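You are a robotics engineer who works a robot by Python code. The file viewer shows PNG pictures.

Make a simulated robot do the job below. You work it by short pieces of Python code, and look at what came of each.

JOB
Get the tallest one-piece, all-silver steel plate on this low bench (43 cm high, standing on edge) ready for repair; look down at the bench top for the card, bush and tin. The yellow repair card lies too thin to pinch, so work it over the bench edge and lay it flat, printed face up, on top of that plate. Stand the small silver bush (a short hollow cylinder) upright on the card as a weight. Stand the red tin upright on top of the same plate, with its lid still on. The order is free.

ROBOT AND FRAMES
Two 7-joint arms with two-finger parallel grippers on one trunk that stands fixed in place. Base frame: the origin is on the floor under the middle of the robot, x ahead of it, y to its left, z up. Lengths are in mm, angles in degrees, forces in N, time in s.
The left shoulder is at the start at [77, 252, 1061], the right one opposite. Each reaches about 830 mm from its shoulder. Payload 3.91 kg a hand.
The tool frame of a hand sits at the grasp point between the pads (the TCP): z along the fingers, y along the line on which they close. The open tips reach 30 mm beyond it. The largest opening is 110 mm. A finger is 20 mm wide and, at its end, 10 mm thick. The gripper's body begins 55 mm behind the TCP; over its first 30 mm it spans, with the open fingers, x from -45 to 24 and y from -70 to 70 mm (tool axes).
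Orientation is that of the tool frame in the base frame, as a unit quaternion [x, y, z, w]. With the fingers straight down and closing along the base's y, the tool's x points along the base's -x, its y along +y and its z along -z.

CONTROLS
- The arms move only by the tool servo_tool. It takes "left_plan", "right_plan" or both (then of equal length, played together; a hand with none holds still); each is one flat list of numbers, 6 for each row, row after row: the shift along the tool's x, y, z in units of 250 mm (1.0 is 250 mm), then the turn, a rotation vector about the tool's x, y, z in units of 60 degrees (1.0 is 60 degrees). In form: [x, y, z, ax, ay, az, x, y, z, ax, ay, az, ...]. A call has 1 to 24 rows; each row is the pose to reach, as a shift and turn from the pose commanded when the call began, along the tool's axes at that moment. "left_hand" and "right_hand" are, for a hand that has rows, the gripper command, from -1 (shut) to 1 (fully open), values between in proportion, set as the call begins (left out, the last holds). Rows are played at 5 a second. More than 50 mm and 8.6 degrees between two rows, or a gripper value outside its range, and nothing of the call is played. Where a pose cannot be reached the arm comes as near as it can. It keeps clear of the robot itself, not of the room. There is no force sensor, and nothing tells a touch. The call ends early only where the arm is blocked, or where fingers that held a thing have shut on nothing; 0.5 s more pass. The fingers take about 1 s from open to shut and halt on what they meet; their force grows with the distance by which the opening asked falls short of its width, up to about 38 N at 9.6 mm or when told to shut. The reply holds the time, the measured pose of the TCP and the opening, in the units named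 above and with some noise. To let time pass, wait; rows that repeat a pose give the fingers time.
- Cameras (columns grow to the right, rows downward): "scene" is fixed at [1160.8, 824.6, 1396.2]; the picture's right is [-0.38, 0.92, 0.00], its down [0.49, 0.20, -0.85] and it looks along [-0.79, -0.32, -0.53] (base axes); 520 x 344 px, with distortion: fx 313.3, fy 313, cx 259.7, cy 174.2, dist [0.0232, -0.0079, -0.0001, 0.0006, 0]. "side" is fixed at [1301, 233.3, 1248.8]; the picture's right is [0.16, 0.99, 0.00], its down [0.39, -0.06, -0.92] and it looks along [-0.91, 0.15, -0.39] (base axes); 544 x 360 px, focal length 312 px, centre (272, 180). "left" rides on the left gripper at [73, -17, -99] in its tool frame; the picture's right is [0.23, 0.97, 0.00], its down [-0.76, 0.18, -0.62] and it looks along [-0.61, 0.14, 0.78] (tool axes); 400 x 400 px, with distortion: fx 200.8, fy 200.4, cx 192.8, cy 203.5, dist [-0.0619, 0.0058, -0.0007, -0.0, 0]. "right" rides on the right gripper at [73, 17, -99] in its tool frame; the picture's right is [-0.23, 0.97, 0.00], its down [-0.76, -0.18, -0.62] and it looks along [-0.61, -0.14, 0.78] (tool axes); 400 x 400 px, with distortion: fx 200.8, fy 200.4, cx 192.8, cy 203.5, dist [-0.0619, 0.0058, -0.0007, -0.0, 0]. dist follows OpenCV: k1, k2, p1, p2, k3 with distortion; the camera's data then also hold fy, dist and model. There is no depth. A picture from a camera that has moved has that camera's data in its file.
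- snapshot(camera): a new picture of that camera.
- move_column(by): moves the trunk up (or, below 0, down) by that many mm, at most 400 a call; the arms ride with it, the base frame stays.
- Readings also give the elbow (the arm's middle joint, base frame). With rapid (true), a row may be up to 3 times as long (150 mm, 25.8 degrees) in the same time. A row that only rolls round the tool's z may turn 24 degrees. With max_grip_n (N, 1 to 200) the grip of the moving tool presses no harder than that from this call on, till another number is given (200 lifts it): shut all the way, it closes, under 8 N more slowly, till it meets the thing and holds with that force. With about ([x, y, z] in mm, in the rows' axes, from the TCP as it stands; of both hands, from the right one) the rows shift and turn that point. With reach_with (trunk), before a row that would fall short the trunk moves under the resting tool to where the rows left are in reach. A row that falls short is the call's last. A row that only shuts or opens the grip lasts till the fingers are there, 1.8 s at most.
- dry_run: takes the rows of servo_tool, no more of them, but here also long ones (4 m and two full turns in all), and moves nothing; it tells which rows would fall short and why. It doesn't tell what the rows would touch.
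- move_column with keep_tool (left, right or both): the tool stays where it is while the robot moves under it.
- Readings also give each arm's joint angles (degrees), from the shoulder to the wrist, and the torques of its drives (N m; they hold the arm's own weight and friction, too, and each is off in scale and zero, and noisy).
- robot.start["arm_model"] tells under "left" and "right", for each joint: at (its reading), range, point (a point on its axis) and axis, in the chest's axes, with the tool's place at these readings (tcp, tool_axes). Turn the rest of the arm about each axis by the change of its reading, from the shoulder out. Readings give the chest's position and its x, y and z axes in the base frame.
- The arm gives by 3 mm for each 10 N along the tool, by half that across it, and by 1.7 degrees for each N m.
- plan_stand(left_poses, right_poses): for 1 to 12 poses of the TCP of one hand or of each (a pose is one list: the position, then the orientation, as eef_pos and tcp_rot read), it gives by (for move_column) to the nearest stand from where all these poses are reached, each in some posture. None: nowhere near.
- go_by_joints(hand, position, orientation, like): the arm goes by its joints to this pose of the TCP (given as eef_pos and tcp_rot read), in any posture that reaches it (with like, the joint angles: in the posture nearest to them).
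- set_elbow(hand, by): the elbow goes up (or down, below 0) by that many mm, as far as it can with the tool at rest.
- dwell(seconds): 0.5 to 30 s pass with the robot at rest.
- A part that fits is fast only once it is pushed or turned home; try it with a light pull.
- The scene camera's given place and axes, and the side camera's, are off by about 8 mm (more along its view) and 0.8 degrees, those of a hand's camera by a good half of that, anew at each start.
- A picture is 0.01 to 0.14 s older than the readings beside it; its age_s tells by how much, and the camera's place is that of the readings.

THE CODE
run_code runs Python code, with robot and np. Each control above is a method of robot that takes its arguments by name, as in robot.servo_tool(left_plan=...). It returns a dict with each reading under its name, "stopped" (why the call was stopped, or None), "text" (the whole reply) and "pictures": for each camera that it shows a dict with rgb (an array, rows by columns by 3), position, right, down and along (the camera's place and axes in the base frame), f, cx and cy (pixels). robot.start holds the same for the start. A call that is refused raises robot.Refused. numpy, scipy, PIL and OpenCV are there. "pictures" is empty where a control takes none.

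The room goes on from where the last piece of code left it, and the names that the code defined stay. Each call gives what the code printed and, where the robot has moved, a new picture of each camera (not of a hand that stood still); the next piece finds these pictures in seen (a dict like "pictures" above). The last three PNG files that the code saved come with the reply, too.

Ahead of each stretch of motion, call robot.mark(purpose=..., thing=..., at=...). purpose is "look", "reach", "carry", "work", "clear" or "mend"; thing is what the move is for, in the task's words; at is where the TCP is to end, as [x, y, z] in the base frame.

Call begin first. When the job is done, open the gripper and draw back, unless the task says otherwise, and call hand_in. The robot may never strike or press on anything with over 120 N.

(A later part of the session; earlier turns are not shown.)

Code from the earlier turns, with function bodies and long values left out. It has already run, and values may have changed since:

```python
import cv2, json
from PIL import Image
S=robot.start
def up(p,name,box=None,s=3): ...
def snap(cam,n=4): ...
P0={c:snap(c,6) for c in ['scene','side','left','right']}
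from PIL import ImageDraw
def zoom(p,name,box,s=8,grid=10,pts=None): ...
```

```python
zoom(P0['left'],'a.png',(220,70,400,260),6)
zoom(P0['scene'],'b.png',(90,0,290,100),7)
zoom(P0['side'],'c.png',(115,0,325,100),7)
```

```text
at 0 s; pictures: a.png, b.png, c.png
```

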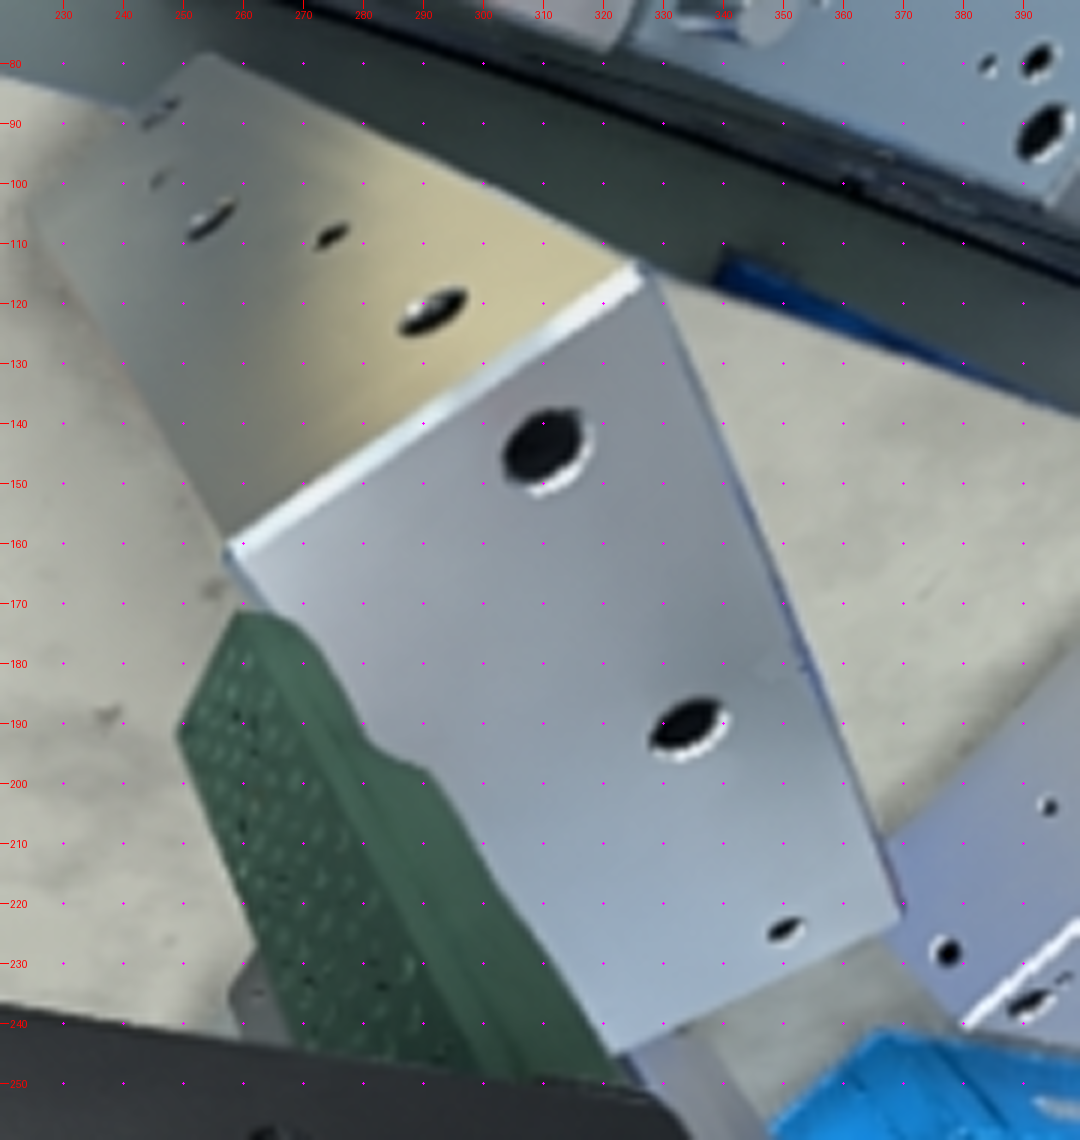

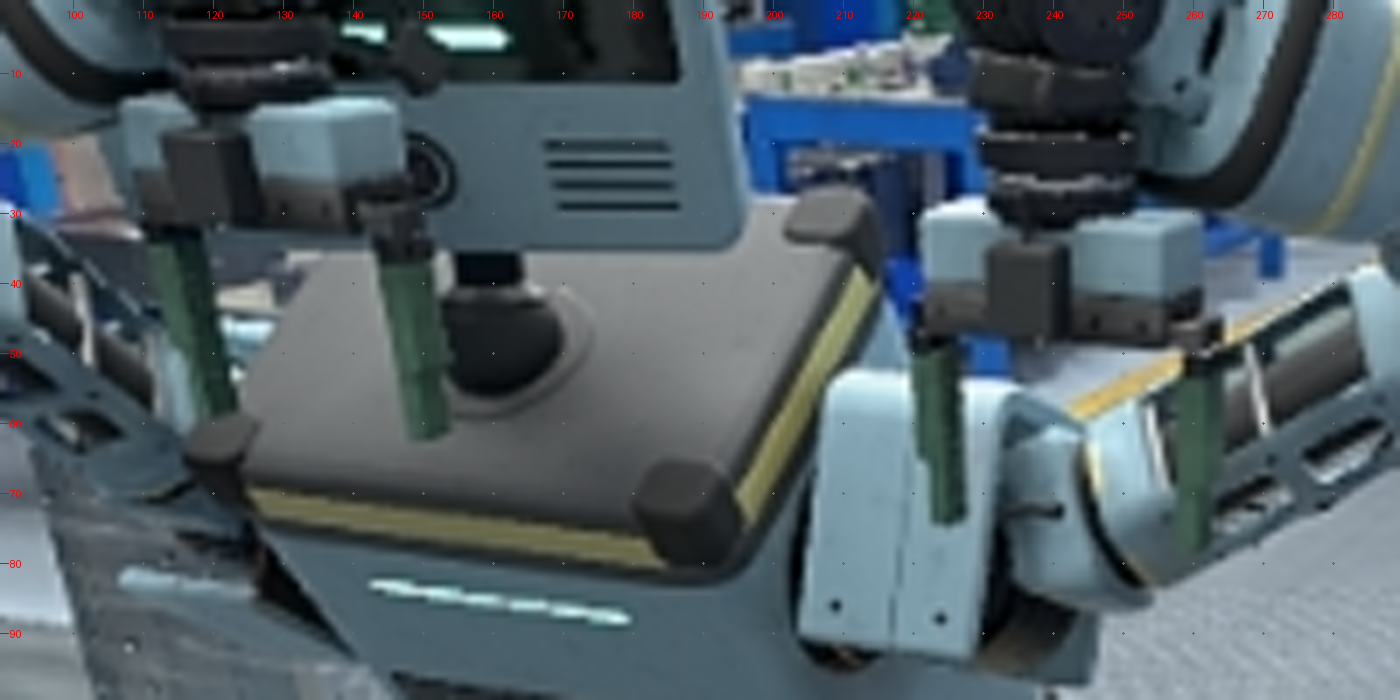

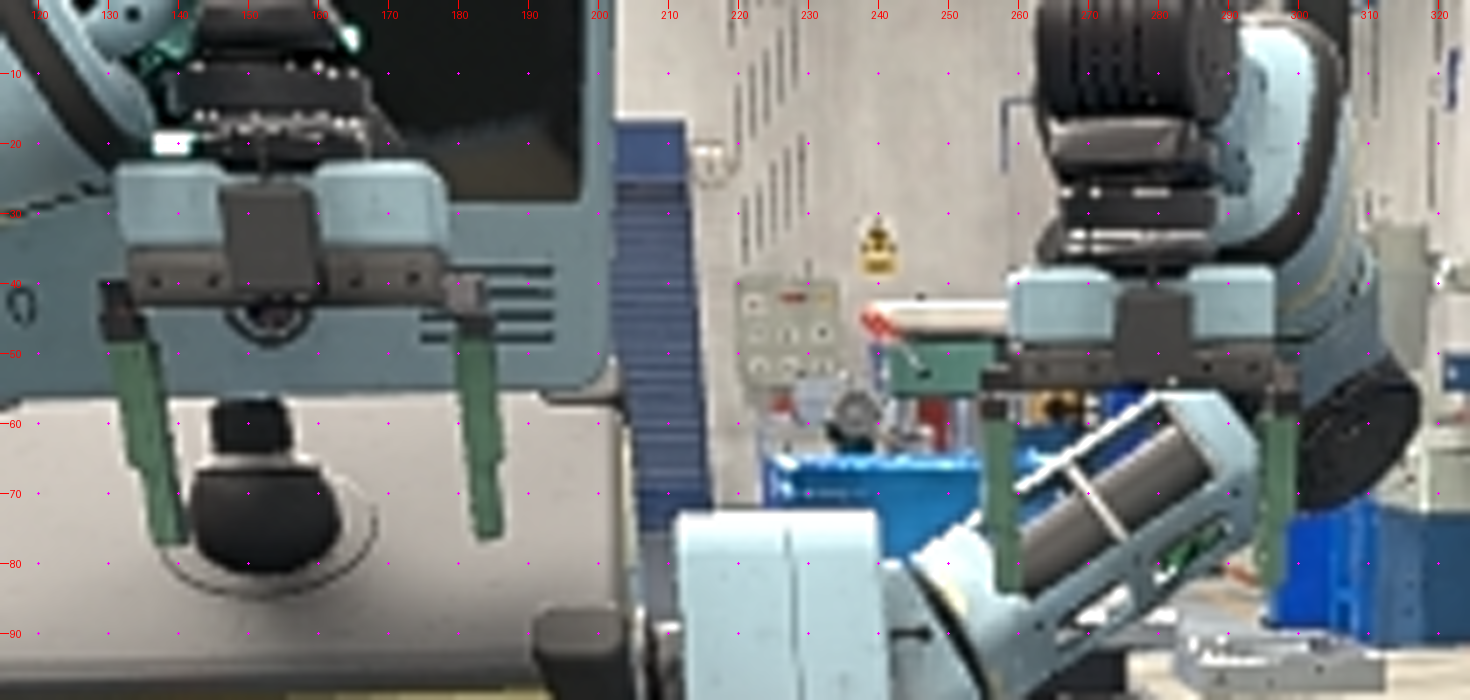

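```python
from scipy.spatial.transform import Rotation as Rot
from scipy.optimize import least_squares
np.set_printoptions(precision=1,suppress=True,linewidth=160)
def Z(box,s,d): return {k:(v[0]/s+box[0]-.5,v[1]/s+box[1]-.5) for k,v in d.items()}
corr={c:np.zeros(6) for c in ['scene','side','left','right']}
def camRt(p,c):
    R=np.stack([p['right'],p['down'],p['along']],1)
    u,_,vt=np.linalg.svd(R); R=u@vt
    return R@Rot.from_rotvec(np.radians(c[3:])).as_matrix(), np.array(p['position'])+R@c[:3]
def Kd(p):
    return np.array([[p['f'],0,p['cx']],[0,p.get('fy',p['f']),p['cy']],[0,0,1.]]), np.array(p.get('dist',np.zeros(5)),float)
def proj(p,cam,X,c=None):
    R,t=camRt(p,corr[cam] if c is None else c)
    Y=(np.atleast_2d(X)-t)@R
    K,d=Kd(p); x=Y[:,0]/Y[:,2]; y=Y[:,1]/Y[:,2]; r=x*x+y*y
    g=1+d[0]*r+d[1]*r*r+d[4]*r**3
    xd=x*g+2*d[2]*x*y+d[3]*(r+2*x*x); yd=y*g+d[2]*(r+2*y*y)+2*d[3]*x*y
    return np.stack([K[0,0]*xd+K[0,2],K[1,1]*yd+K[1,2]],1)
def ray(p,cam,uv):
    R,t=camRt(p,corr[cam]); K,d=Kd(p)
    n=cv2.undistortPointsIter(np.array([[uv]],float),K,d,None,None,(cv2.TERM_CRITERIA_COUNT,50,0))[0,0]
    v=R@np.array([n[0],n[1],1]); return t,v/np.linalg.norm(v)
def onz(p,cam,uv,z):
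    t,v=ray(p,cam,uv); return t+v*(z-t[2])/v[2]
OBS=[]
def add(p,cam,d):
    for k,v in d.items(): OBS.append((p,cam,k,np.array(v)))
add(P0['scene'],'scene',Z((130,200),8,dict(bc=(708,115),A=(466,485),B=(617,538),C=(457,772),D=(293,716),tin=(760,578),bush=(515,815),p1=(189,806),p2=(851,1073),o1=(202,894),o2=(740,1114),a=(307,968),b=(589,1084),c=(349,1034),d=(488,1096))))
add(P0['side'],'side',Z((235,225),8,dict(bc=(79,160),A=(189,556),B=(381,531),C=(458,796),D=(236,828),tin=(629,467),bush=(620,767),p1=(378,880),p2=(1201,769),o1=(483,947),o2=(1161,851),a=(660,950),b=(1017,898),c=(768,981),d=(947,954))))
add(P0['left'],'left',Z((125,55),7,dict(bc=(153,66),A=(146,656),B=(287,682),C=(258,877),D=(128,854),tin=(429,803),bush=(323,961),p1=(147,1044),p2=(571,1111),o1=(187,1084),o2=(520,1141),a=(266,1110),b=(438,1140),c=(309,1137),d=(390,1150))))
add(P0['right'],'right',Z((235,0),6,dict(bc=(117,164),A=(184,703),B=(312,677),C=(305,872),tin=(488,720),bush=(397,917),p2=(668,971),o2=(622,1015),b=(542,1042),f3=(729,215),f7=(861,224))))
add(P0['scene'],'scene',Z((255,120),7,dict(h1=(320,113),h2=(504,215),h3=(722,339),T1=(143,133),T2=(347,73),T3=(846,343),T4=(622,440),f1=(177,222),f2=(546,472),f3=(152,824),f4=(447,1124),f5=(182,387),f6=(500,627),f7=(167,718),f8=(448,987))))
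add(P0['side'],'side',Z((300,120),7,dict(h1=(248,92),h2=(492,115),h3=(768,146),T1=(136,128),T2=(222,68),T3=(834,141),T4=(818,207),f1=(198,201),f2=(728,269),f3=(158,853),f4=(613,970),f5=(208,364),f6=(676,438),f7=(183,726),f8=(612,825))))
add(P0['left'],'left',Z((220,70),6,dict(h1=(547,451),h2=(689,728),h3=(786,930),T1=(226,549),T2=(645,265),T3=(906,915))))
KNOWN={}
def tip(r,h,sy,half=60):
    return np.array(r[h+'_eef_pos'])+Rot.from_quat(r[h+'_tcp_rot']).apply([0,sy*half,30])
KNOWN.update(Rm=tip(S,'right',-1),Rp=tip(S,'right',1),Lm=tip(S,'left',-1),Lp=tip(S,'left',1))
add(P0['scene'],'scene',Z((90,0),7,dict(Rp=(430,435),Lm=(948,520),Lp=(1192,549))))
add(P0['side'],'side',Z((115,0),7,dict(Rm=(171,543),Rp=(488,538),Lm=(1009,590),Lp=(1270,586))))
PT={}
SAMEZ=[['bc','A','B','C','D'],['h1','h2','h3'],['o1','o2','a','b','c','d'],['T1','T2','T3','T4'],['f1','f2'],['f3','f4']]
def tri(obs):
    A=np.zeros((3,3));b=np.zeros(3)
    for p,cam,uv in obs:
        t,v=ray(p,cam,uv); M=np.eye(3)-np.outer(v,v); A+=M;b+=M@t
    return np.linalg.solve(A,b)
def BA(verbose=True):
    names=sorted({o[2] for o in OBS if o[2] not in KNOWN})
    cams=list(corr)
    x0=np.concatenate([corr[c] for c in cams]+[tri([(o[0],o[1],o[3]) for o in OBS if o[2]==n]) for n in names])
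    def un(x): return {c:x[6*i:6*i+6] for i,c in enumerate(cams)},{n:x[24+3*i:27+3*i] for i,n in enumerate(names)}
    def res(x):
        C,X=un(x); X={**X,**KNOWN}; r=[]
        for p,cam,k,uv in OBS: r+=list((proj(p,cam,X[k],C[cam])[0]-uv)/p.get('sig',0.4))
        for c in cams:
            s=np.array([5,5,8,.5,.5,.5]) if c in('scene','side') else np.array([3,3,4,.3,.3,.3])
            r+=list(C[c]/s)
        for g in SAMEZ:
            z=np.array([X[k][2] for k in g if k in X]); r+=list((z-z.mean())/0.5)
        return np.array(r)
    s=least_squares(res,x0,loss='soft_l1',f_scale=2)
    C,X=un(s.x); corr.update(C); PT.update(X)
    cov=np.linalg.inv(s.jac.T@s.jac); sd=np.sqrt(np.diag(cov)); _,SD=un(sd)
    if verbose:
        for c in cams: print(c,np.round(C[c],2).tolist())
        for n in names: print(n,X[n],SD[n])
        r=res(s.x)[:2*len(OBS)].reshape(-1,2); print('rms',np.sqrt((r**2).mean()))
        for o,e in zip(OBS,r):
            if np.abs(e).max()>2.2: print('big',o[1],o[2],e)
BA()
```

```text
scene [-2.08, 0.39, -21.17, -0.25, 0.25, -0.03]
side [-3.2, -3.87, 3.39, 0.24, -0.69, 0.2]
left [5.39, 3.84, 0.87, -0.09, 0.64, -0.03]
right [-1.18, 0.56, 0.68, -0.26, -0.02, -0.19]
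A [545.3 296.9 550.1] [2.3 1.6 2.2]
B [544.6 373.7 550. ] [2.3 1.6 2.2]
C [672.9 375.9 549.9] [2.3 1.8 2.2]
D [674.6 298.8 549.9] [2.3 1.8 2.2]
T1 [325.8 535.1 976.8] [2.  1.2 1.2]
T2 [230.3 604.1 977. ] [2.1 1.4 1.3]
T3 [399.2 845.2 976.8] [2.3 1.8 1.3]
T4 [496.8 777.4 976.7] [2.5 1.8 1.3]
a [797.  407.9 618.2] [2.3 1.9 2.2]
b [796.6 517.3 618.3] [2.3 2.  2.1]
bc [273.2 272.3 549.9] [2.5 1.5 2.2]
bush [700.5 424.3 584.1] [2.3 1.8 2.3]
c [811.7 435.7 618.4] [2.3 1.9 2.2]
d [811.9 489.3 618.4] [2.3 2.  2.2]
f1 [345.6 560.  945.3] [2.9 1.4 1.5]
f2 [480.3 751.4 945.3] [2.6 1.7 1.5]
f3 [348.2 560.5 582.8] [2.6 1.7 2.3]
f4 [481.2 751.1 582.7] [2.9 2.2 2.4]
f5 [353.2 568.  864.8] [3.3 1.5 2. ]
f6 [475.7 742.5 865.5] [2.9 1.8 2. ]
f7 [354.3 568.  664.5] [2.4 1.6 2.1]
f8 [474.8 742.2 662.7] [3.3 2.1 2.9]
h1 [278.2 605.5 978.7] [2.1 1.3 1.3]
h2 [346.  703.2 978.8] [2.1 1.5 1.3]
h3 [415.4 801.7 978.6] [2.3 1.7 1.3]
o1 [787.7 357.4 618.2] [2.3 1.9 2.2]
o2 [786.9 567.7 618.2] [2.3 2.  2.2]
p1 [760.8 331.  618.6] [2.3 1.8 2.4]
p2 [759.3 594.2 615.8] [2.4 2.  2.3]
tin [575.1 462.  595.7] [2.2 1.6 2.2]
rms 0.4350617220599999
big side T2 [-3.   1.5]
at 0 s; pictures: none, as the robot has not moved
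```

```python
def circ(c,r,z,n=24): 
    a=np.linspace(0,2*np.pi,n,endpoint=False); return np.stack([c[0]+r*np.cos(a),c[1]+r*np.sin(a),np.full(n,z)],1)
def zoomo(p,cam,name,box,s,polys,closed=True):
    im=p['rgb'][box[1]:box[3],box[0]:box[2]]
    im=cv2.resize(im,None,fx=s,fy=s,interpolation=cv2.INTER_CUBIC).copy()
    for X in polys:
        uv=(proj(p,cam,np.array(X))-np.array(box[:2])+.5)*s
        cv2.polylines(im,[np.round(uv).astype(np.int32)],closed,(0,255,0),1,cv2.LINE_AA)
    if name: Image.fromarray(im).save(name)
    return im
for nm,uv in Z((125,55),7,dict(r0=(530,293),r1=(519,666),e1=(105,520),e2=(80,880),e3=(64,1100),n1=(480,148),n2=(800,232))).items():
    print(nm,onz(P0['left'],'left',uv,562 if nm[0]=='r' else 550))
for nm,uv in Z((130,200),8,dict(r1=(913,515),e1=(440,443),e2=(200,742),e3=(10,980))).items():
    print(nm,onz(P0['scene'],'scene',uv,562 if nm[0]=='r' else 550))
for nm,uv in Z((235,225),8,dict(e1=(122,545),e2=(148,760),e3=(186,1070))).items():
    print(nm,onz(P0['side'],'side',uv,550))
t=PT['tin'];b=PT['bush']
polys=[circ(t,37,596),circ(t,37,588),circ(t,36,550),circ(b,15,584),circ(b,18,550),circ(b,18,555)]
zoomo(P0['scene'],'scene','a.png',(180,255,250,320),16,polys)
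zoomo(P0['side'],'side','b.png',(285,265,345,335),16,polys)
def ori(head,pitch,roll=0):
    # fingers point along heading, pitched below horizontal; roll 0: camera (tool +x) on top
    h,p=np.radians([head,pitch])
    z=np.array([np.cos(h)*np.cos(p),np.sin(h)*np.cos(p),-np.sin(p)])
    x=np.array([np.cos(h)*np.sin(p),np.sin(h)*np.sin(p),np.cos(p)])
    return Rot.from_matrix(np.stack([x,np.cross(z,x),z],1))*Rot.from_euler('z',roll,degrees=True)
def pose(p,R): return [float(v) for v in list(p)+list(R.as_quat())]
for nm,ps in dict(tin=[pose([565,452,580],ori(45,30))],tin180=[pose([565,452,580],ori(45,30,180))],tind=[pose([575,462,590],ori(0,90,180))],bush=[pose([700,424,590],ori(20,60,180))],card=[pose([590,245,550],ori(55,0,90))],card2=[pose([590,245,550],ori(55,0,-90))],top=[pose([400,745,1010],ori(55,30,0))]).items():
    r=robot.plan_stand(left_poses=ps); print(nm,r['text'])
```

```text
r0 [322.1 453.7 562. ]
r1 [501.2 494.7 562. ]
e1 [476.9 269.6 550. ]
e2 [699.5 271.8 550. ]
e3 [880.9 272.  550. ]
n1 [271.4 417.8 550. ]
n2 [269.1 568.7 550. ]
r1 [494.5 492.9 562. ]
e1 [527.7 271.2 550. ]
e2 [699.2 272.8 550. ]
e3 [808.4 274.1 550. ]
e1 [535.1 271.6 550. ]
e2 [640.9 271.6 550. ]
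e3 [761.2 271.7 550. ]
tin by: -100.0
tin180 by: -100.0
tind by: -200.0
bush by: -200.0
card by: -200.0
card2 by: -200.0
top by: 0.0
at 0 s; pictures: scene, side, a.png, b.png
```

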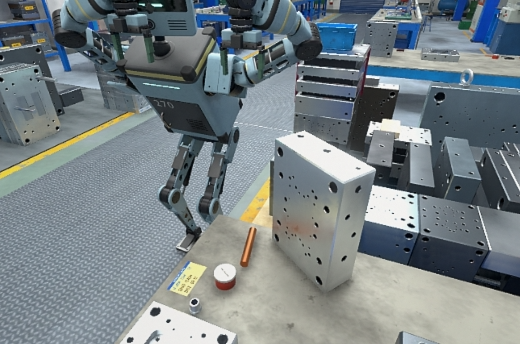

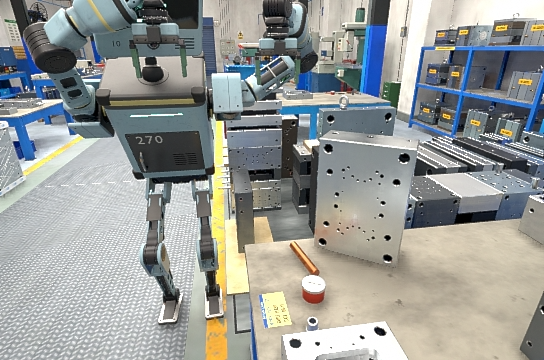

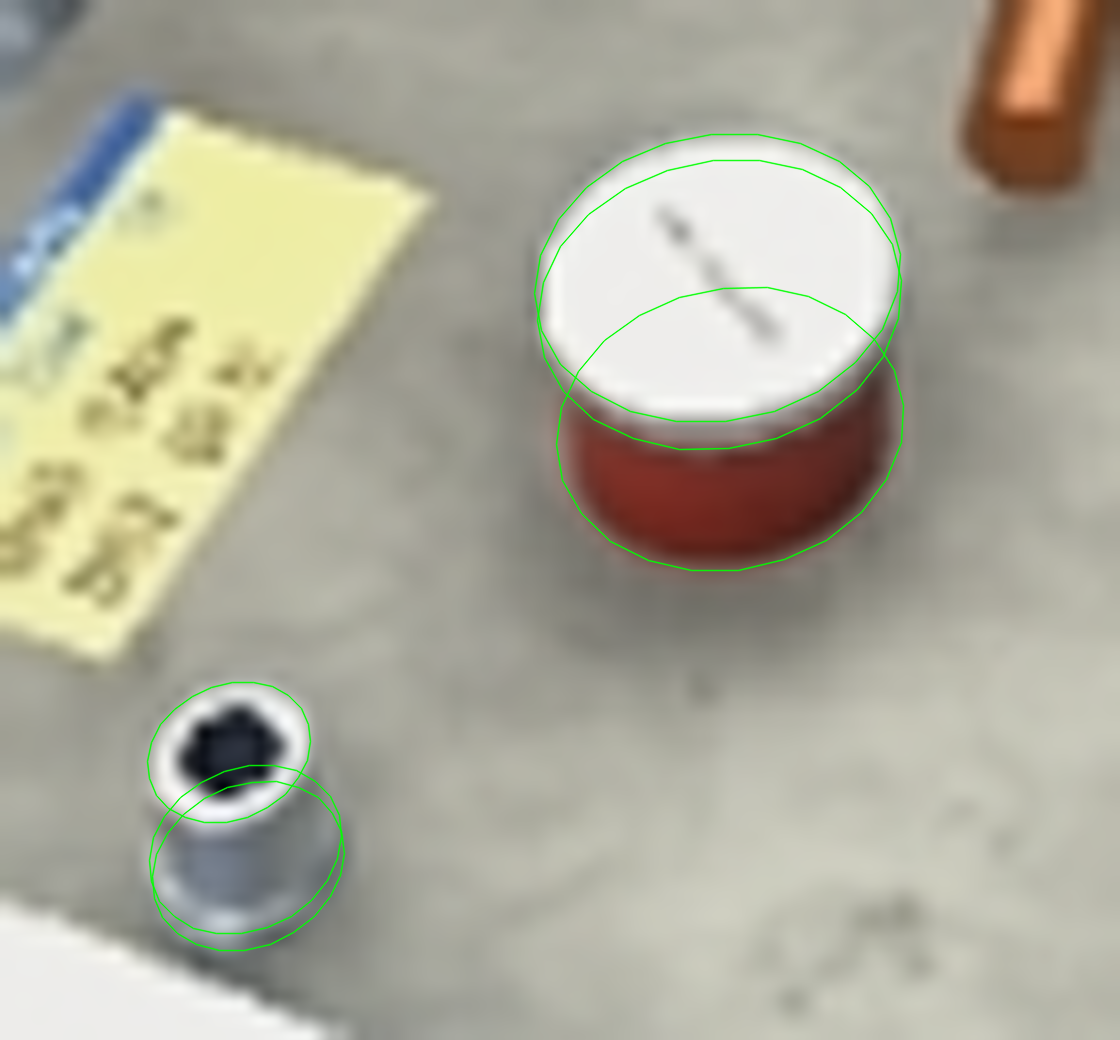

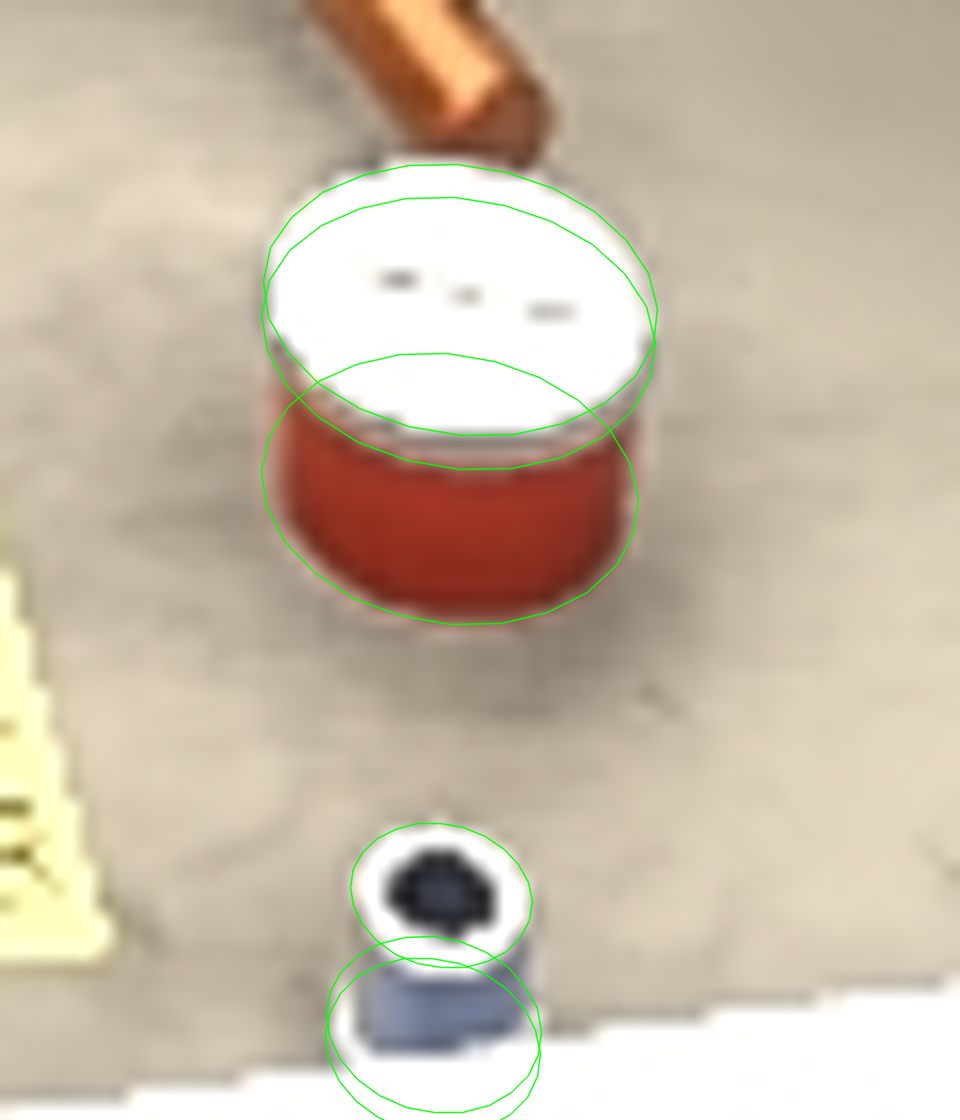

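```python
import time
def by_for(w,head,pitch):
    R=ori(head,pitch); p=np.array(w)+R.apply([0,0,190])
    r=robot.plan_stand(left_poses=[pose(p,R)]); return r.get('by')
t0=time.time()
for pitch in [0,25,50,75]:
    d=ori(10,pitch).apply([0,0,1]); out=[]
    for L in range(620,1040,30):
        out.append((L,by_for(np.array([77,252,1061])+d*L,10,pitch)))
        if out[-1][1] is None: break
    print(pitch,out,time.time()-t0)
```

```text
0 [(620, -100.0), (650, None)] 0.2833595275878906
25 [(620, -200.0), (650, -300.0), (680, -300.0), (710, -300.0), (740, -300.0), (770, None)] 1.1449992656707764
50 [(620, -200.0), (650, -200.0), (680, -200.0), (710, -300.0), (740, -300.0), (770, -300.0), (800, -300.0), (830, -300.0), (860, -300.0), (890, None)] 2.6925125122070312
75 [(620, -200.0), (650, -200.0), (680, -200.0), (710, -200.0), (740, -300.0), (770, -300.0), (800, -300.0), (830, -300.0), (860, -300.0), (890, -300.0), (920, -300.0), (950, None)] 4.43113899230957
at 0 s; pictures: scene, side
```

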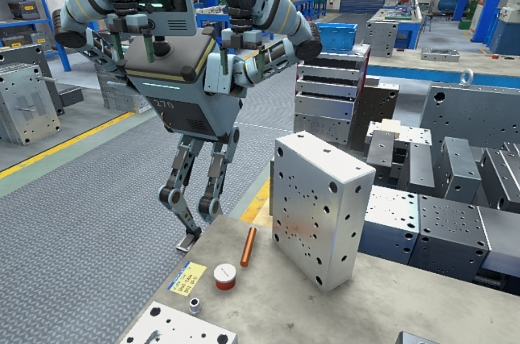

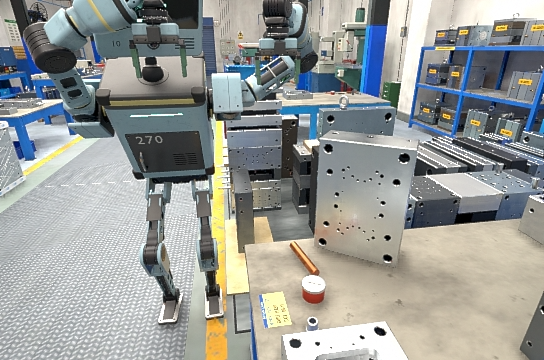

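```python
AM=S['arm_model']
def rod(a,th):
    K=np.array([[0,-a[2],a[1]],[a[2],0,-a[0]],[-a[1],a[0],0]]); return np.eye(3)+np.sin(th)*K+(1-np.cos(th))*K@K
MM={h:dict(at=np.array(m['at']),rng=np.array(m['range']),pt=np.array(m['point']),ax=np.array([np.array(a)/np.linalg.norm(a) for a in m['axis']]),tcp=np.array(m['tcp']),R=np.array(m['tool_axes']).T) for h,m in AM.items()}
def chest(r): return np.array(r['chest position']),np.array(r['chest axes']).T
def fk(q,ch,h='left'):
    m=MM[h]; R=ch[1].copy(); t=ch[0].copy(); pts=[];axs=[]
    for i in range(7):
        pts.append(R@m['pt'][i]+t); axs.append(R@m['ax'][i])
        Ri=rod(m['ax'][i],np.radians(q[i]-m['at'][i]))
        t=t+R@(m['pt'][i]-Ri@m['pt'][i]); R=R@Ri
    return R@m['tcp']+t,R@m['R'],np.array(pts),np.array(axs)
p,R,pts,axs=fk(S['left_joint angles'],chest(S)); print(p,R,pts)
def ik(q,p,R,ch,h='left',n=60,null=0.0):
    q=np.array(q,float); m=MM[h]; Rm=R.as_matrix(); mid=m['rng'].mean(1); half=(m['rng'][:,1]-m['rng'][:,0])/2
    for it in range(n):
        pp,RR,pts,axs=fk(q,ch,h)
        e=np.r_[(p-pp)/300,Rot.from_matrix(Rm@RR.T).as_rotvec()]
        if np.linalg.norm(e)<1e-3 and it>0: break
        if np.linalg.norm(e)>.4: e=e*.4/np.linalg.norm(e)
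        J=np.r_[np.cross(axs,pp-pts).T/300,axs.T]
        act=np.ones(7)
        for k in range(3):
            Ja=J*act; Ji=Ja.T@np.linalg.inv(Ja@Ja.T+1e-3*np.eye(6))
            dq=Ji@e
            if null and it==0: dq+=act*((np.eye(7)-Ji@Ja)@(-null*((q-mid)/half)**3))
            qn=q+np.degrees(dq); bad=((qn<m['rng'][:,0])|(qn>m['rng'][:,1]))&(act>0)
            if not bad.any(): break
            act[bad]=0
        q=np.clip(qn,m['rng'][:,0],m['rng'][:,1])
    pp,RR,pts,axs=fk(q,ch,h)
    return q,np.linalg.norm(p-pp)+300*np.linalg.norm(Rot.from_matrix(Rm@RR.T).as_rotvec()),pts
CH=(np.array([105,0,860.]),Rot.from_euler('y',52,degrees=True).as_matrix())
rng=np.random.default_rng(0)
def sols(p,R,ch,n=40,h='left'):
    m=MM[h]; out=[]
    for i in range(n):
        q,e,pts=ik(rng.uniform(m['rng'][:,0],m['rng'][:,1]),np.array(p,float),R,ch,h)
        if e<1 and all(np.abs(q-o[0]).max()>25 for o in out): out.append((q,pts[3]))
    return sorted(out,key=lambda o:(o[0][5]>0,o[1][2]))
for nm,(p,R) in dict(tin=([565,448,578],ori(55,25)),tintop=([392,732,1008],ori(55,25)),drag=([610,325,575],ori(55,50,0)),cardp=([600,245,550],ori(55,0,90)),cardtop=([400,590,980],ori(110,0,90)),bush=([690,420,590],ori(20,45)),bushtop=([320,630,1020],ori(55,45))).items():
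    print(nm)
    for q,e in sols(p,R,CH): print('  ',np.round(q),np.round(e))
```

```text
[ 277.2  405.  1177.6] [[-1.  0. -0.]
 [ 0.  1. -0.]
 [ 0. -0. -1.]] [[  77.   181.7 1060.9]
 [  77.   251.7 1060.9]
 [  59.4  340.1 1103.8]
 [  40.9  541.4 1223.4]
 [ 119.6  512.9 1282.9]
 [ 277.4  405.3 1367.6]
 [ 277.4  405.2 1312.6]]
tin
   [  61.   -4.   13.  114.  -45.  -68. -145.] [199. 235. 521.]
   [  64.   37.  -19.  114.  -24.  -94. -108.] [200. 443. 583.]
   [ 100.   61.  -73.  114.    2. -101.  -73.] [263. 529. 726.]
   [-51. 119.  72. 114.  13. -99. -58.] [298. 528. 792.]
   [-15. 145.  17. 114.  37. -83. -24.] [385. 433. 928.]
   [ 65. -17.  23. 114. 132.  58.  24.] [219. 168. 537.]
   [ 62.  34. -16. 114. 154.  93.  68.] [196. 429. 572.]
   [ -24.  131.   35.  114. -153.   92.  142.] [349. 491. 876.]
   [ 156.   49. -145.  114. -152.   92.  142.] [349. 490. 877.]
tintop
   [ 120.   49.   30.  101.   -7. -111.  166.] [320. 512. 791.]
   [  71.   80.   43.  101.   34. -101. -155.] [151. 583. 814.]
   [  10.   83.   96.  101.   43.  -95. -148.] [109. 586. 840.]
   [ 168.   97.  -65.  101.   45.  -93. -146.] [ 98. 586. 849.]
   [ -18.   82.  120.  101.   46.  -92. -145.] [ 94. 585. 852.]
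   [143.  24.  44. 101. -40. -98. 136.] [411. 409. 869.]
   [  98.  124.  -28.  101.   69.  -64. -126.] [  8. 534. 985.]
   [170.   6.  67. 101. -64. -71. 115.] [ 402.  314. 1007.]
   [  80.  145.  -37.  101.   83.  -38. -118.] [  15.  458. 1087.]
   [ -54.  138. -147.  101.  164.  109.  -23.] [352. 486. 804.]
   [129.  38.  35. 101. 159. 108. -27.] [367. 472. 813.]
   [  40.   83.   69.  101. -140.   98.   29.] [125. 586. 829.]
   [   9.   83.   96.  101. -137.   95.   32.] [109. 586. 840.]
   [ 148.   99.  -48.  101. -132.   90.   37.] [ 84. 584. 861.]
   [ 120.  107.  -30.  101. -124.   82.   44.] [ 48. 574. 901.]
   [152.  17.  51. 101. 131.  89. -53.] [422. 370. 915.]
   [  94.  130.  -29.  101. -108.   58.   56.] [   3.  518. 1012.]
drag
   [  77.    6.  -10.  104.  -26. -107. -129.] [285. 284. 557.]
   [  78.  -22.   15.  104.  -51.  -87. -153.] [281. 136. 577.]
   [  91.   34.  -42.  104.    9. -112.  -95.] [317. 421. 636.]
   [ 112.   45.  -72.  104.   31. -104.  -74.] [346. 465. 725.]
   [-22. 145.  45. 104.  60. -77. -47.] [395. 428. 903.]
   [ 161.   33. -139.  104.   61.  -74.  -46.] [398. 418. 915.]
   [ 78. -21.  14. 104. 129.  88.  28.] [281. 140. 575.]
   [ 112.   44.  -71.  104. -150.  105.  105.] [345. 464. 722.]
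   [ -37.  137.   67.  104. -130.   89.  124.] [378. 460. 838.]
cardp
   [ 68.   3. -33.  88. -79. -88. 171.] [231. 254. 530.]
   [ 59. -23.  -3.  88.  71.  59.  -7.] [184. 121. 544.]
   [ 78.  14. -51.  88. 118. 103.  -4.] [276. 311. 556.]
cardtop
   [ 103.   43.   -1.  113.  -70. -113.  107.] [325. 478. 713.]
   [103.  37.   3. 113. 106. 107. -76.] [341. 454. 700.]
   [117.  -5.  34. 113.  76.  60. -76.] [429. 241. 725.]
   [  44.  147.   -6.  113. -112.  115.   34.] [ 188.  437. 1114.]
bush
   [ 87.  -7.  29.  95. -15. -78. 167.] [330. 226. 588.]
   [  80.   26.   -5.   95.   10.  -79. -156.] [285. 397. 594.]
   [ 108.   57.  -63.   95.   33.  -64. -117.] [291. 518. 742.]
   [ -61.  120.  101.   95.   36.  -60. -110.] [298. 524. 774.]
   [ 146.   58. -116.   95.   40.  -51.  -96.] [319. 519. 844.]
   [-24. 126.  49.  95.  42. -46. -89.] [330. 507. 876.]
   [165. -10. 147.  95. -34. -26.  66.] [432. 209. 949.]
   [ -9. 143.  18.  95.  40. -32. -63.] [367. 446. 951.]
   [  83.   39.  -20.   95. -161.   75.   38.] [280. 453. 633.]
   [ -31.  123.   59.   95. -139.   49.   86.] [322. 516. 854.]
   [ 156.   54. -132.   95. -138.   46.   92.] [331. 507. 878.]
   [153. -22. 127.  95. 138.  37. -87.] [432. 147. 887.]
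   [  -8.  145.   15.   95. -142.   30.  121.] [372. 435. 959.]
bushtop
   [ 107.  120.  -12.  107.   85. -100. -131.] [  2. 543. 962.]
   [ 110.  111.   -7.  107. -102.  110.   48.] [ 35. 564. 931.]
   [159.  15.  38. 107. 104. 113. -61.] [414. 353. 959.]
   [ 94. 146. -25. 107. -74.  71.  47.] [ -43.  448. 1063.]
at 0 s; pictures: none, as the robot has not moved
```

```python
from scipy.spatial.transform import Slerp
T1=PT['T1'].copy(); U=(PT['T4']-PT['T1']+PT['T3']-PT['T2']); U[2]=0; U/=np.linalg.norm(U); V=np.array([-U[1],U[0],0])
def uv2(u,v,z): 
    p=T1+U*u+V*v; p[2]=z; return p
def boxd(X,lo,hi):
    d=np.maximum(np.array(lo)-X,X-np.array(hi)); return np.linalg.norm(np.maximum(d,0),axis=-1)+np.minimum(d.max(-1),0)
def roomd(X):
    X=np.atleast_2d(X); L=np.stack([(X-T1)@U,(X-T1)@V,X[:,2]],1)
    return np.minimum(np.minimum(boxd(L,[0,0,550],[297,119,980]),boxd(X,[271,272,0],[1500,2000,550])),boxd(X,[759,330,550],[1100,595,619]))
def armclear(pts):
    s=np.linspace(0,1,8)[:,None]
    X=np.r_[pts[1]+(pts[3]-pts[1])*s,pts[3]+(pts[5]-pts[3])*s]
    return roomd(X).min()-55
def margin(q,h='left'):
    r=MM[h]['rng']; return np.minimum(q-r[:,0],r[:,1]-q).min()
CH0=chest(S)
def show(nm,p,R,ch):
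    print(nm)
    for q,e in sols(p,R,ch,50):
        print('  ',np.round(q),np.round(e),'m',round(margin(q)),'c',round(armclear(fk(q,ch)[2])))
for nm,(p,R) in dict(tin=([563,452,578],ori(45,25)),tintop=([392,732,1008],ori(55,25)),cardp=([565,245,550],ori(35,0,90)),cardtop=([300,540,980],ori(90,0,90)),bush=([690,420,585],ori(15,45)),bushtop=([320,630,1020],ori(55,45))).items():
    show(nm,p,R,CH0)
ST=S
def cur(h='left'): return np.array(ST[h+'_eef_pos']),Rot.from_quat(ST[h+'_tcp_rot'])
def rows_of(poses,p0,R0):
    out=[]
    for p,R in poses: out+=list(R0.inv().apply(np.array(p)-p0)/250)+list(np.degrees((R0.inv()*R).as_rotvec())/60)
    return [float(v) for v in out]
r=robot.dry_run(left_plan=rows_of([([450,350,900],ori(90,60,0)),([563,452,578],ori(45,25))],*cur())); print(r.keys()); print(r['text'])
```

```text
tin
   [  39.   14.   -5.   74.  -51.  -46. -100.] [144. 329. 743.] m 37 c 53
   [  57.  -23.   60.   74.  -45.   -6. -170.] [225. 147. 780.] m 0 c 53
   [ 47.  33. -38.  74. -35. -61. -80.] [173. 416. 786.] m 54 c 53
   [ 61.  41. -67.  74. -21. -68. -65.] [217. 451. 833.] m 47 c 53
   [  81.   43. -101.   74.   -7.  -72.  -49.] [270. 457. 882.] m 43 c 41
   [104. -12. 147.  74.  53. -43.  22.] [380. 199. 931.] m 0 c 53
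   [ 103.   31. -146.   74.   15.  -71.  -24.] [346. 409. 941.] m 1 c 53
   [ 43.  -8.  27.  74. 117.  25.  58.] [166. 218. 740.] m 15 c 53
   [ 42.  26. -24.  74. 139.  56.  92.] [157. 385. 765.] m 25 c 53
   [ 58.  40. -61.  74. 156.  67. 112.] [207. 446. 823.] m 8 c 53
tintop
   [  26.   53.   49.  113.   19.  -83. -150.] [ 77. 530. 876.] m 22 c -4
   [ 93.  12.  66. 113. -20. -82. 137.] [362. 346. 914.] m 31 c 5
   [ 168.  114. -115.  113.   29.  -73. -127.] [  8. 566. 972.] m 2 c 24
   [ -15.   66.   67.  113.   29.  -72. -126.] [  5. 568. 979.] m 31 c 26
   [122.   4.  85. 113. -31. -67. 107.] [ 407.  305. 1061.] m 27 c 49
   [ -61.   69.   97.  113.   33.  -62. -108.] [ -14.  573. 1069.] m 5 c 51
   [ 47. 130. -48. 113.  28. -40. -63.] [  45.  520. 1258.] m 17 c 53
   [ 24. 146. -50. 113.   9. -31. -21.] [ 135.  458. 1318.] m 1 c 53
   [  26.   53.   49.  113. -161.   82.   31.] [ 75. 532. 878.] m 3 c -4
   [103.   8.  73. 113. 155.  77. -54.] [388. 325. 963.] m 9 c 20
   [ -22.   67.   71.  113. -150.   70.   57.] [  0. 570. 993.] m 14 c 30
   [130.   4.  91. 113. 147.  63. -81.] [ 404.  303. 1107.] m 17 c 53
   [  86.  115.  -62.  113. -146.   54.   86.] [  -9.  564. 1143.] m 18 c 53
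   [ 162.   10.  111.  113.  149.   43. -118.] [ 332.  337. 1259.] m 8 c 53
cardp
   [  45.  -14.    6.   41. -141.  -53. -133.] [179. 176. 752.] m 9 c 78
   [  57.    7.  -66.   41.  -66.  -79. -140.] [229. 267. 764.] m 30 c 61
   [  69.    9. -100.   41.  -34.  -88. -132.] [271. 273. 790.] m 27 c 64
   [  82.    0. -145.   41.   10.  -92. -115.] [314. 237. 826.] m 2 c 73
   [ 45. -11.  -2.  41.  50.  56.  44.] [179. 190. 749.] m 12 c 76
   [ 50.   2. -41.  41.  91.  69.  38.] [201. 244. 751.] m 25 c 65
   [ 47. -19.  21.  41.  22.  50.  52.] [183. 156. 759.] m 4 c 81
   [ 64.   9. -87.  41. 134.  85.  45.] [255. 274. 779.] m 30 c 62
cardtop
   [ 47. -15.  34. 144. -71. -58. 111.] [181. 179. 752.] m 0 c 132
   [  27.   30.   13.  144.  -62. -107.  132.] [ 82. 424. 775.] m 0 c 129
   [154. -21. 142. 144.  71. -51. -69.] [ 359.  151. 1208.] m 0 c 132
   [  -1.  143.  -11.  144.   58. -113.  -96.] [ 244.  458. 1264.] m 0 c 123
   [ 37.   2.  24. 144. 111.  78. -61.] [131. 278. 732.] m 0 c 132
   [ 26.  36.  12. 144. 121. 112. -45.] [ 77. 450. 792.] m 0 c 125
   [ 158.  -16.  146.  144. -109.   57.  109.] [ 356.  177. 1229.] m 0 c 132
   [  -1.  146.  -12.  144. -120.  111.   86.] [ 252.  445. 1270.] m 0 c 124
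bush
   [ 65.   4.  23.  49.  -3. -36. 171.] [278. 286. 796.] m 1 c 114
   [  63.   17.   -8.   49.    8.  -36. -164.] [265. 347. 802.] m 8 c 114
   [ 71.  -5.  49.  49. -11. -35. 150.] [302. 244. 814.] m 18 c 114
   [  69.   29.  -40.   49.   17.  -33. -140.] [273. 397. 833.] m 32 c 85
   [  79.   35.  -69.   49.   22.  -29. -119.] [293. 420. 869.] m 47 c 64
   [ 93. -10. 105.  49. -24. -27. 105.] [364. 221. 893.] m 13 c 114
   [  93.   36. -105.   49.   25.  -23.  -92.] [324. 423. 915.] m 42 c 58
   [107.  -1. 145.  49. -23. -19.  63.] [391. 264. 948.] m 2 c 114
   [  74.   33.  -58.   49. -159.   30.   53.] [284. 414. 855.] m 5 c 70
   [  85.   36.  -86.   49. -156.   26.   73.] [307. 425. 891.] m 8 c 57
   [ 105.   -3.  139.   49.  156.   20. -110.] [389. 256. 942.] m 8 c 114
bushtop
   [  98.   11.   58.  129.  -44. -112.  129.] [378. 338. 945.] m 3 c 73
   [ 170.  116. -102.  129.   51. -104. -128.] [  0. 564. 969.] m 0 c 91
   [ 134.  116.  -78.  129.   59.  -91. -118.] [ -42.  564. 1043.] m 15 c 118
   [126.  -2.  73. 129. -61. -87. 109.] [ 410.  268. 1089.] m 15 c 127
   [ 67. 140. -49. 129.  70. -47. -97.] [ -41.  484. 1269.] m 7 c 129
   [167.  -5. 100. 129. -71. -46.  89.] [ 318.  254. 1292.] m 3 c 129
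   [ 96.  12.  57. 129. 137. 114. -49.] [372. 345. 936.] m 1 c 69
   [  -1.   63.   72.  129. -132.  108.   49.] [ 15. 561. 950.] m 7 c 82
   [ 148.  115.  -87.  129. -124.   96.   58.] [ -27.  565. 1012.] m 15 c 109
   [ 120.  118.  -70.  129. -119.   85.   65.] [ -53.  559. 1076.] m 15 c 127
   [  95.  125.  -56.  129. -114.   71.   72.] [ -65.  540. 1154.] m 15 c 129
   [143.  -6.  84. 129. 114.  70. -79.] [ 389.  249. 1180.] m 15 c 129
   [168.  -4. 101. 129. 109.  45. -91.] [ 315.  255. 1296.] m 2 c 129
   [  58.  146.  -48.  129. -109.   38.   88.] [ -19.  458. 1305.] m 1 c 129
dict_keys(['stopped', 'text', 'left hand would fall short', 'pictures'])
left hand would fall short: row 1, 2 (row 1: joint 6, 7 at its end (1 is at the shoulder); short by 163.0 mm and 47.0 degrees; another posture of the arm reaches the last pose; with reach_with the robot looks for a place from which the rows are in reach)
at 0 s; pictures: scene, side
```

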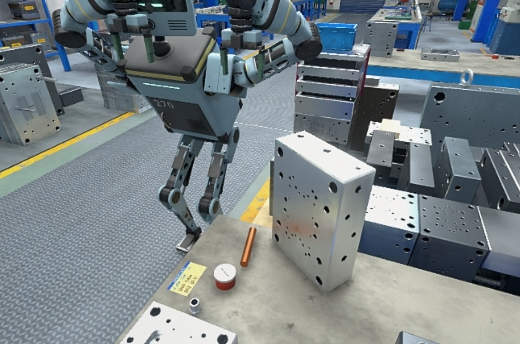

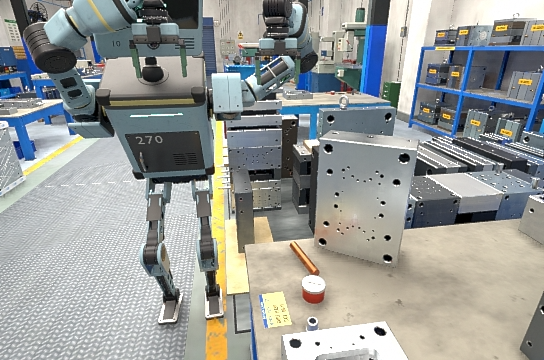

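```python
def path(wps,blend=0.45,dmm=40,ddeg=7.5,ease=(True,True)):
    # wps: [(pos,Rot),...] first = present pose; corners are rounded; returns row poses
    def lerp(a,b,t): return (a[0]+(b[0]-a[0])*t, a[1]*Rot.from_rotvec((a[1].inv()*b[1]).as_rotvec()*t))
    W=[(np.array(w[0],float),w[1]) for w in wps]; D=[W[0]]; last=W[0]
    for i in range(1,len(W)-1):
        bl=wps[i][2] if len(wps[i])>2 else blend
        b0,b1=bl if isinstance(bl,tuple) else (bl,bl)
        a=lerp(W[i],W[i-1],b0); b=lerp(W[i],W[i+1],b1)
        D+=[lerp(last,a,t) for t in np.linspace(0,1,20)[1:]]
        D+=[lerp(lerp(a,W[i],t),lerp(W[i],b,t),t) for t in np.linspace(0,1,30)[1:]]; last=b
    D+=[lerp(last,W[-1],t) for t in np.linspace(0,1,20)[1:]]
    c=np.r_[0,np.cumsum([max(np.linalg.norm(b[0]-a[0])/dmm,np.degrees((a[1].inv()*b[1]).magnitude())/ddeg,1e-9) for a,b in zip(D,D[1:])])]
    L=c[-1]
    for n in range(1,200):
        w=np.ones(n)
        if ease[0]: w[0]=min(w[0],.5)
        if ease[1]:
            w[-1]=min(w[-1],.3)
            if n>1: w[-2]=min(w[-2],.65)
        if w.sum()>=L: break
    s=np.cumsum(w)/w.sum()*L; out=[]
    for v in s:
        i=min(max(np.searchsorted(c,v)-1,0),len(D)-2); out.append(lerp(D[i],D[i+1],np.clip((v-c[i])/(c[i+1]-c[i]),0,1)))
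    return out
def handpts(p,R,op=110):
    h=op/2+12
    L=[[x,y,30] for x in(-10,10) for y in(-h+2,h-2)]+[[x,y,z] for x in(-45,24) for y in(-70,0,70) for z in(-55,-85,-115)]+[[95,y,z] for y in(-45,15) for z in(-80,-125)]
    return p+R.apply(L)
def emu(q,poses,ch,null=0.0,op=110):
    mm=999;cc=999;ee=0;hc=999
    for p,R in poses:
        q,e,pts=ik(q,p,R,ch,null=null); mm=min(mm,margin(q)); cc=min(cc,armclear(pts)); ee=max(ee,e); hc=min(hc,roomd(handpts(p,R,op)[4:]).min())
    return q,'q %s elbow %s margin %.0f armclr %.0f bodyclr %.0f err %.1f n %d'%(np.round(q),np.round(pts[3]),mm,cc,hc,ee,len(poses))
def at(c,R,d): return (np.array(c,float)-R.apply([0,0,d]),R)
def sh(P,d): return (P[0]+np.array(d,float),P[1])
def seq(ch,null,h3=50):
    tinP=at([575,462,570],ori(55,25),15); tinT=at(uv2(225,59,1000),ori(95,25),15)
    q,_,_=ik([43,-8,27,90,117,25,58],*sh(tinP,[-70,-100,130]),ch); print('start',np.round(q))
    drag=at([610,335,550],ori(h3,45,90),30); drag2=sh(drag,[0,-53,0])
    cp=at([575,262,550],ori(h3,0,90),30); ct=at(uv2(50,-10,980),ori(h3+55,0,90),30)
    pu=at(uv2(85,12,980),ori(h3+55,45,90),30)
    bp=at([700,424,571],ori(40,35),15); bt=at(uv2(85,59,1001),ori(110,35),15)
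    legs=dict(tin=[sh(tinP,[-70,-100,130]),tinP],tintop=[tinP,(np.array([560,560,1060]),ori(85,25)),sh(tinT,[0,0,50]),tinT],
      back=[tinT,sh(tinT,[10,-90,60]),(np.array([540,480,1000]),ori(75,30,20)),sh(drag,[0,0,80]),drag],drag=[drag,drag2],
      pinch=[drag2,sh(drag2,[-20,-40,30]),at([575,262,550],cp[1],80),cp],cardtop=[cp,sh(cp,[0,0,150]),(np.array([500,480,1030]),ori(h3+40,0,90)),sh(ct,[0,0,30]),ct],
      push=[ct,at(ct[0],ct[1],40),sh(pu,[0,0,30]),pu,sh(pu,V*47)],bush=[sh(pu,V*47),sh(pu,[40,-40,50]),(np.array([560,450,950]),ori(70,35,30)),at(bp[0],bp[1],80),bp],
      bushtop=[bp,sh(bp,[0,0,120]),(np.array([520,520,1060]),ori(90,35)),sh(bt,[0,0,40]),bt])
    for k,w in legs.items():
        q,s=emu(q,path(w),ch,null); print(' ',k,s)
CH80=(np.array([78,0,992.]),Rot.from_euler('y',41,degrees=True).as_matrix())
for ch in (CH0,CH80):
    for null in (0,0.1): seq(ch,null)
```

```text
start [ 31. -19.   8. 108. 114.  55.  51.]
  tin q [ 45.  -3.  17.  67. 109.  41.  77.] elbow [180. 240. 743.] margin 5 armclr 52 bodyclr 9 err 0.0 n 7
  tintop q [ 80.  18.  42.  97. 122.  79.  18.] elbow [321. 375. 869.] margin 16 armclr 19 bodyclr 9 err 0.3 n 20
  back q [ 50.  -3.  -2.  69. 138.  62. -26.] elbow [205. 233. 753.] margin 15 armclr 32 bodyclr 11 err 0.0 n 23
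  drag q [ 51.  -8.  -5.  67. 133.  65. -21.] elbow [209. 206. 757.] margin 15 armclr 118 bodyclr 15 err 0.2 n 3
  pinch q [ 61. -11. -27.  14.  84.  80.  46.] elbow [256. 173. 790.] margin 12 armclr 115 bodyclr 46 err 0.3 n 10
  cardtop q [ 51.   8.  15. 121.  93.  90. -51.] elbow [211. 303. 759.] margin 16 armclr 112 bodyclr 46 err 0.3 n 19
  push q [ 83.  10.  40. 118. 110. 107. -83.] elbow [341. 330. 872.] margin 7 armclr 71 bodyclr 22 err 0.3 n 10
  bush q [ 69.  -4.  31.  40. 113.  27.  56.] elbow [296. 245. 809.] margin 3 armclr 84 bodyclr 24 err 0.3 n 20
  bushtop q [ 87.   1.  45. 117.  98.  87.  12.] elbow [362. 277. 888.] margin 5 armclr 89 bodyclr 26 err 0.4 n 21
start [ 31. -19.   8. 108. 114.  55.  51.]
  tin q [ 45.  -1.  13.  67. 111.  43.  79.] elbow [178. 251. 742.] margin 6 armclr 52 bodyclr 9 err 0.0 n 7
  tintop q [ 83.  15.  45.  97. 119.  75.  16.] elbow [335. 358. 878.] margin 19 armclr 29 bodyclr 9 err 0.3 n 20
  back q [ 50.  -9.   7.  69. 132.  58. -31.] elbow [206. 205. 756.] margin 6 armclr 43 bodyclr 11 err 0.0 n 23
  drag q [ 51. -13.   4.  67. 127.  60. -26.] elbow [207. 178. 762.] margin 10 armclr 118 bodyclr 15 err 0.2 n 3
  pinch q [ 61. -12. -20.  14.  78.  79.  46.] elbow [255. 173. 790.] margin 6 armclr 115 bodyclr 46 err 0.3 n 10
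  cardtop q [ 54.   0.  20. 121.  89.  82. -51.] elbow [223. 264. 761.] margin 14 armclr 114 bodyclr 46 err 0.2 n 19
  push q [ 91.   2.  47. 118. 102.  95. -86.] elbow [371. 283. 904.] margin 16 armclr 90 bodyclr 22 err 0.3 n 10
  bush q [ 69.  -4.  31.  40. 113.  27.  56.] elbow [296. 244. 809.] margin 0 armclr 84 bodyclr 24 err 0.3 n 20
  bushtop q [ 88.  -0.  46. 117.  97.  86.  11.] elbow [365. 272. 892.] margin 6 armclr 91 bodyclr 26 err 0.4 n 21
start [ 41. -14.   1. 122. 120.  70.  41.]
  tin q [ 49.  -2.  12.  89. 125.  52.  59.] elbow [166. 246. 653.] margin 10 armclr 50 bodyclr 9 err 0.3 n 7
  tintop q [ 96.  26.  34.  97. 125.  89.  13.] elbow [344. 415. 830.] margin 18 armclr 16 bodyclr 9 err 0.4 n 20
  back q [ 56.   3. -10.  89. 147.  79. -31.] elbow [208. 265. 665.] margin 8 armclr 25 bodyclr 11 err 0.3 n 23
  drag q [ 57.  -2. -13.  87. 142.  81. -28.] elbow [212. 235. 667.] margin 19 armclr 70 bodyclr 15 err 0.2 n 3
  pinch q [ 53.   1. -35.  66.  96.  82.  15.] elbow [186. 243. 658.] margin 19 armclr 52 bodyclr 46 err 0.2 n 10
  cardtop q [ 68.  20.   9. 126.  98. 101. -66.] elbow [261. 372. 716.] margin 14 armclr 53 bodyclr 46 err 0.3 n 19
  push q [103.  16.  34. 115. 103. 112. -92.] elbow [383. 362. 854.] margin 2 armclr 62 bodyclr 22 err 0.3 n 10
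  bush q [ 72. -11.  31.  68. 135.  40.  27.] elbow [284. 205. 709.] margin 0 armclr 77 bodyclr 24 err 0.0 n 20
  bushtop q [105.   9.  38. 115.  95.  95.   3.] elbow [396. 320. 855.] margin 7 armclr 79 bodyclr 26 err 0.4 n 21
start [ 41. -14.   1. 122. 120.  70.  41.]
  tin q [ 48.   0.  10.  89. 126.  54.  61.] elbow [164. 258. 652.] margin 11 armclr 49 bodyclr 9 err 0.3 n 7
  tintop q [102.  19.  41.  97. 117.  80.   8.] elbow [373. 379. 848.] margin 20 armclr 34 bodyclr 9 err 0.0 n 20
  back q [ 56. -12.   7.  89. 135.  69. -44.] elbow [205. 186. 671.] margin 5 armclr 47 bodyclr 11 err 0.3 n 23
  drag q [ 56. -16.   3.  87. 130.  71. -39.] elbow [203. 162. 676.] margin 7 armclr 104 bodyclr 15 err 0.3 n 3
  pinch q [ 49.  -6. -21.  66.  83.  73.  15.] elbow [166. 206. 656.] margin 4 armclr 72 bodyclr 46 err 0.2 n 10
  cardtop q [ 73.   3.  19. 126.  90.  82. -67.] elbow [291. 279. 711.] margin 14 armclr 76 bodyclr 46 err 0.3 n 19
  push q [113.   4.  43. 115.  93.  96. -95.] elbow [414. 297. 898.] margin 16 armclr 90 bodyclr 22 err 0.3 n 10
  bush q [ 71. -10.  28.  68. 136.  41.  28.] elbow [282. 211. 706.] margin 0 armclr 84 bodyclr 24 err 0.0 n 20
  bushtop q [107.   6.  40. 115.  93.  91.   2.] elbow [403. 305. 866.] margin 10 armclr 84 bodyclr 26 err 0.4 n 21
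at 0 s; pictures: none, as the robot has not moved
```

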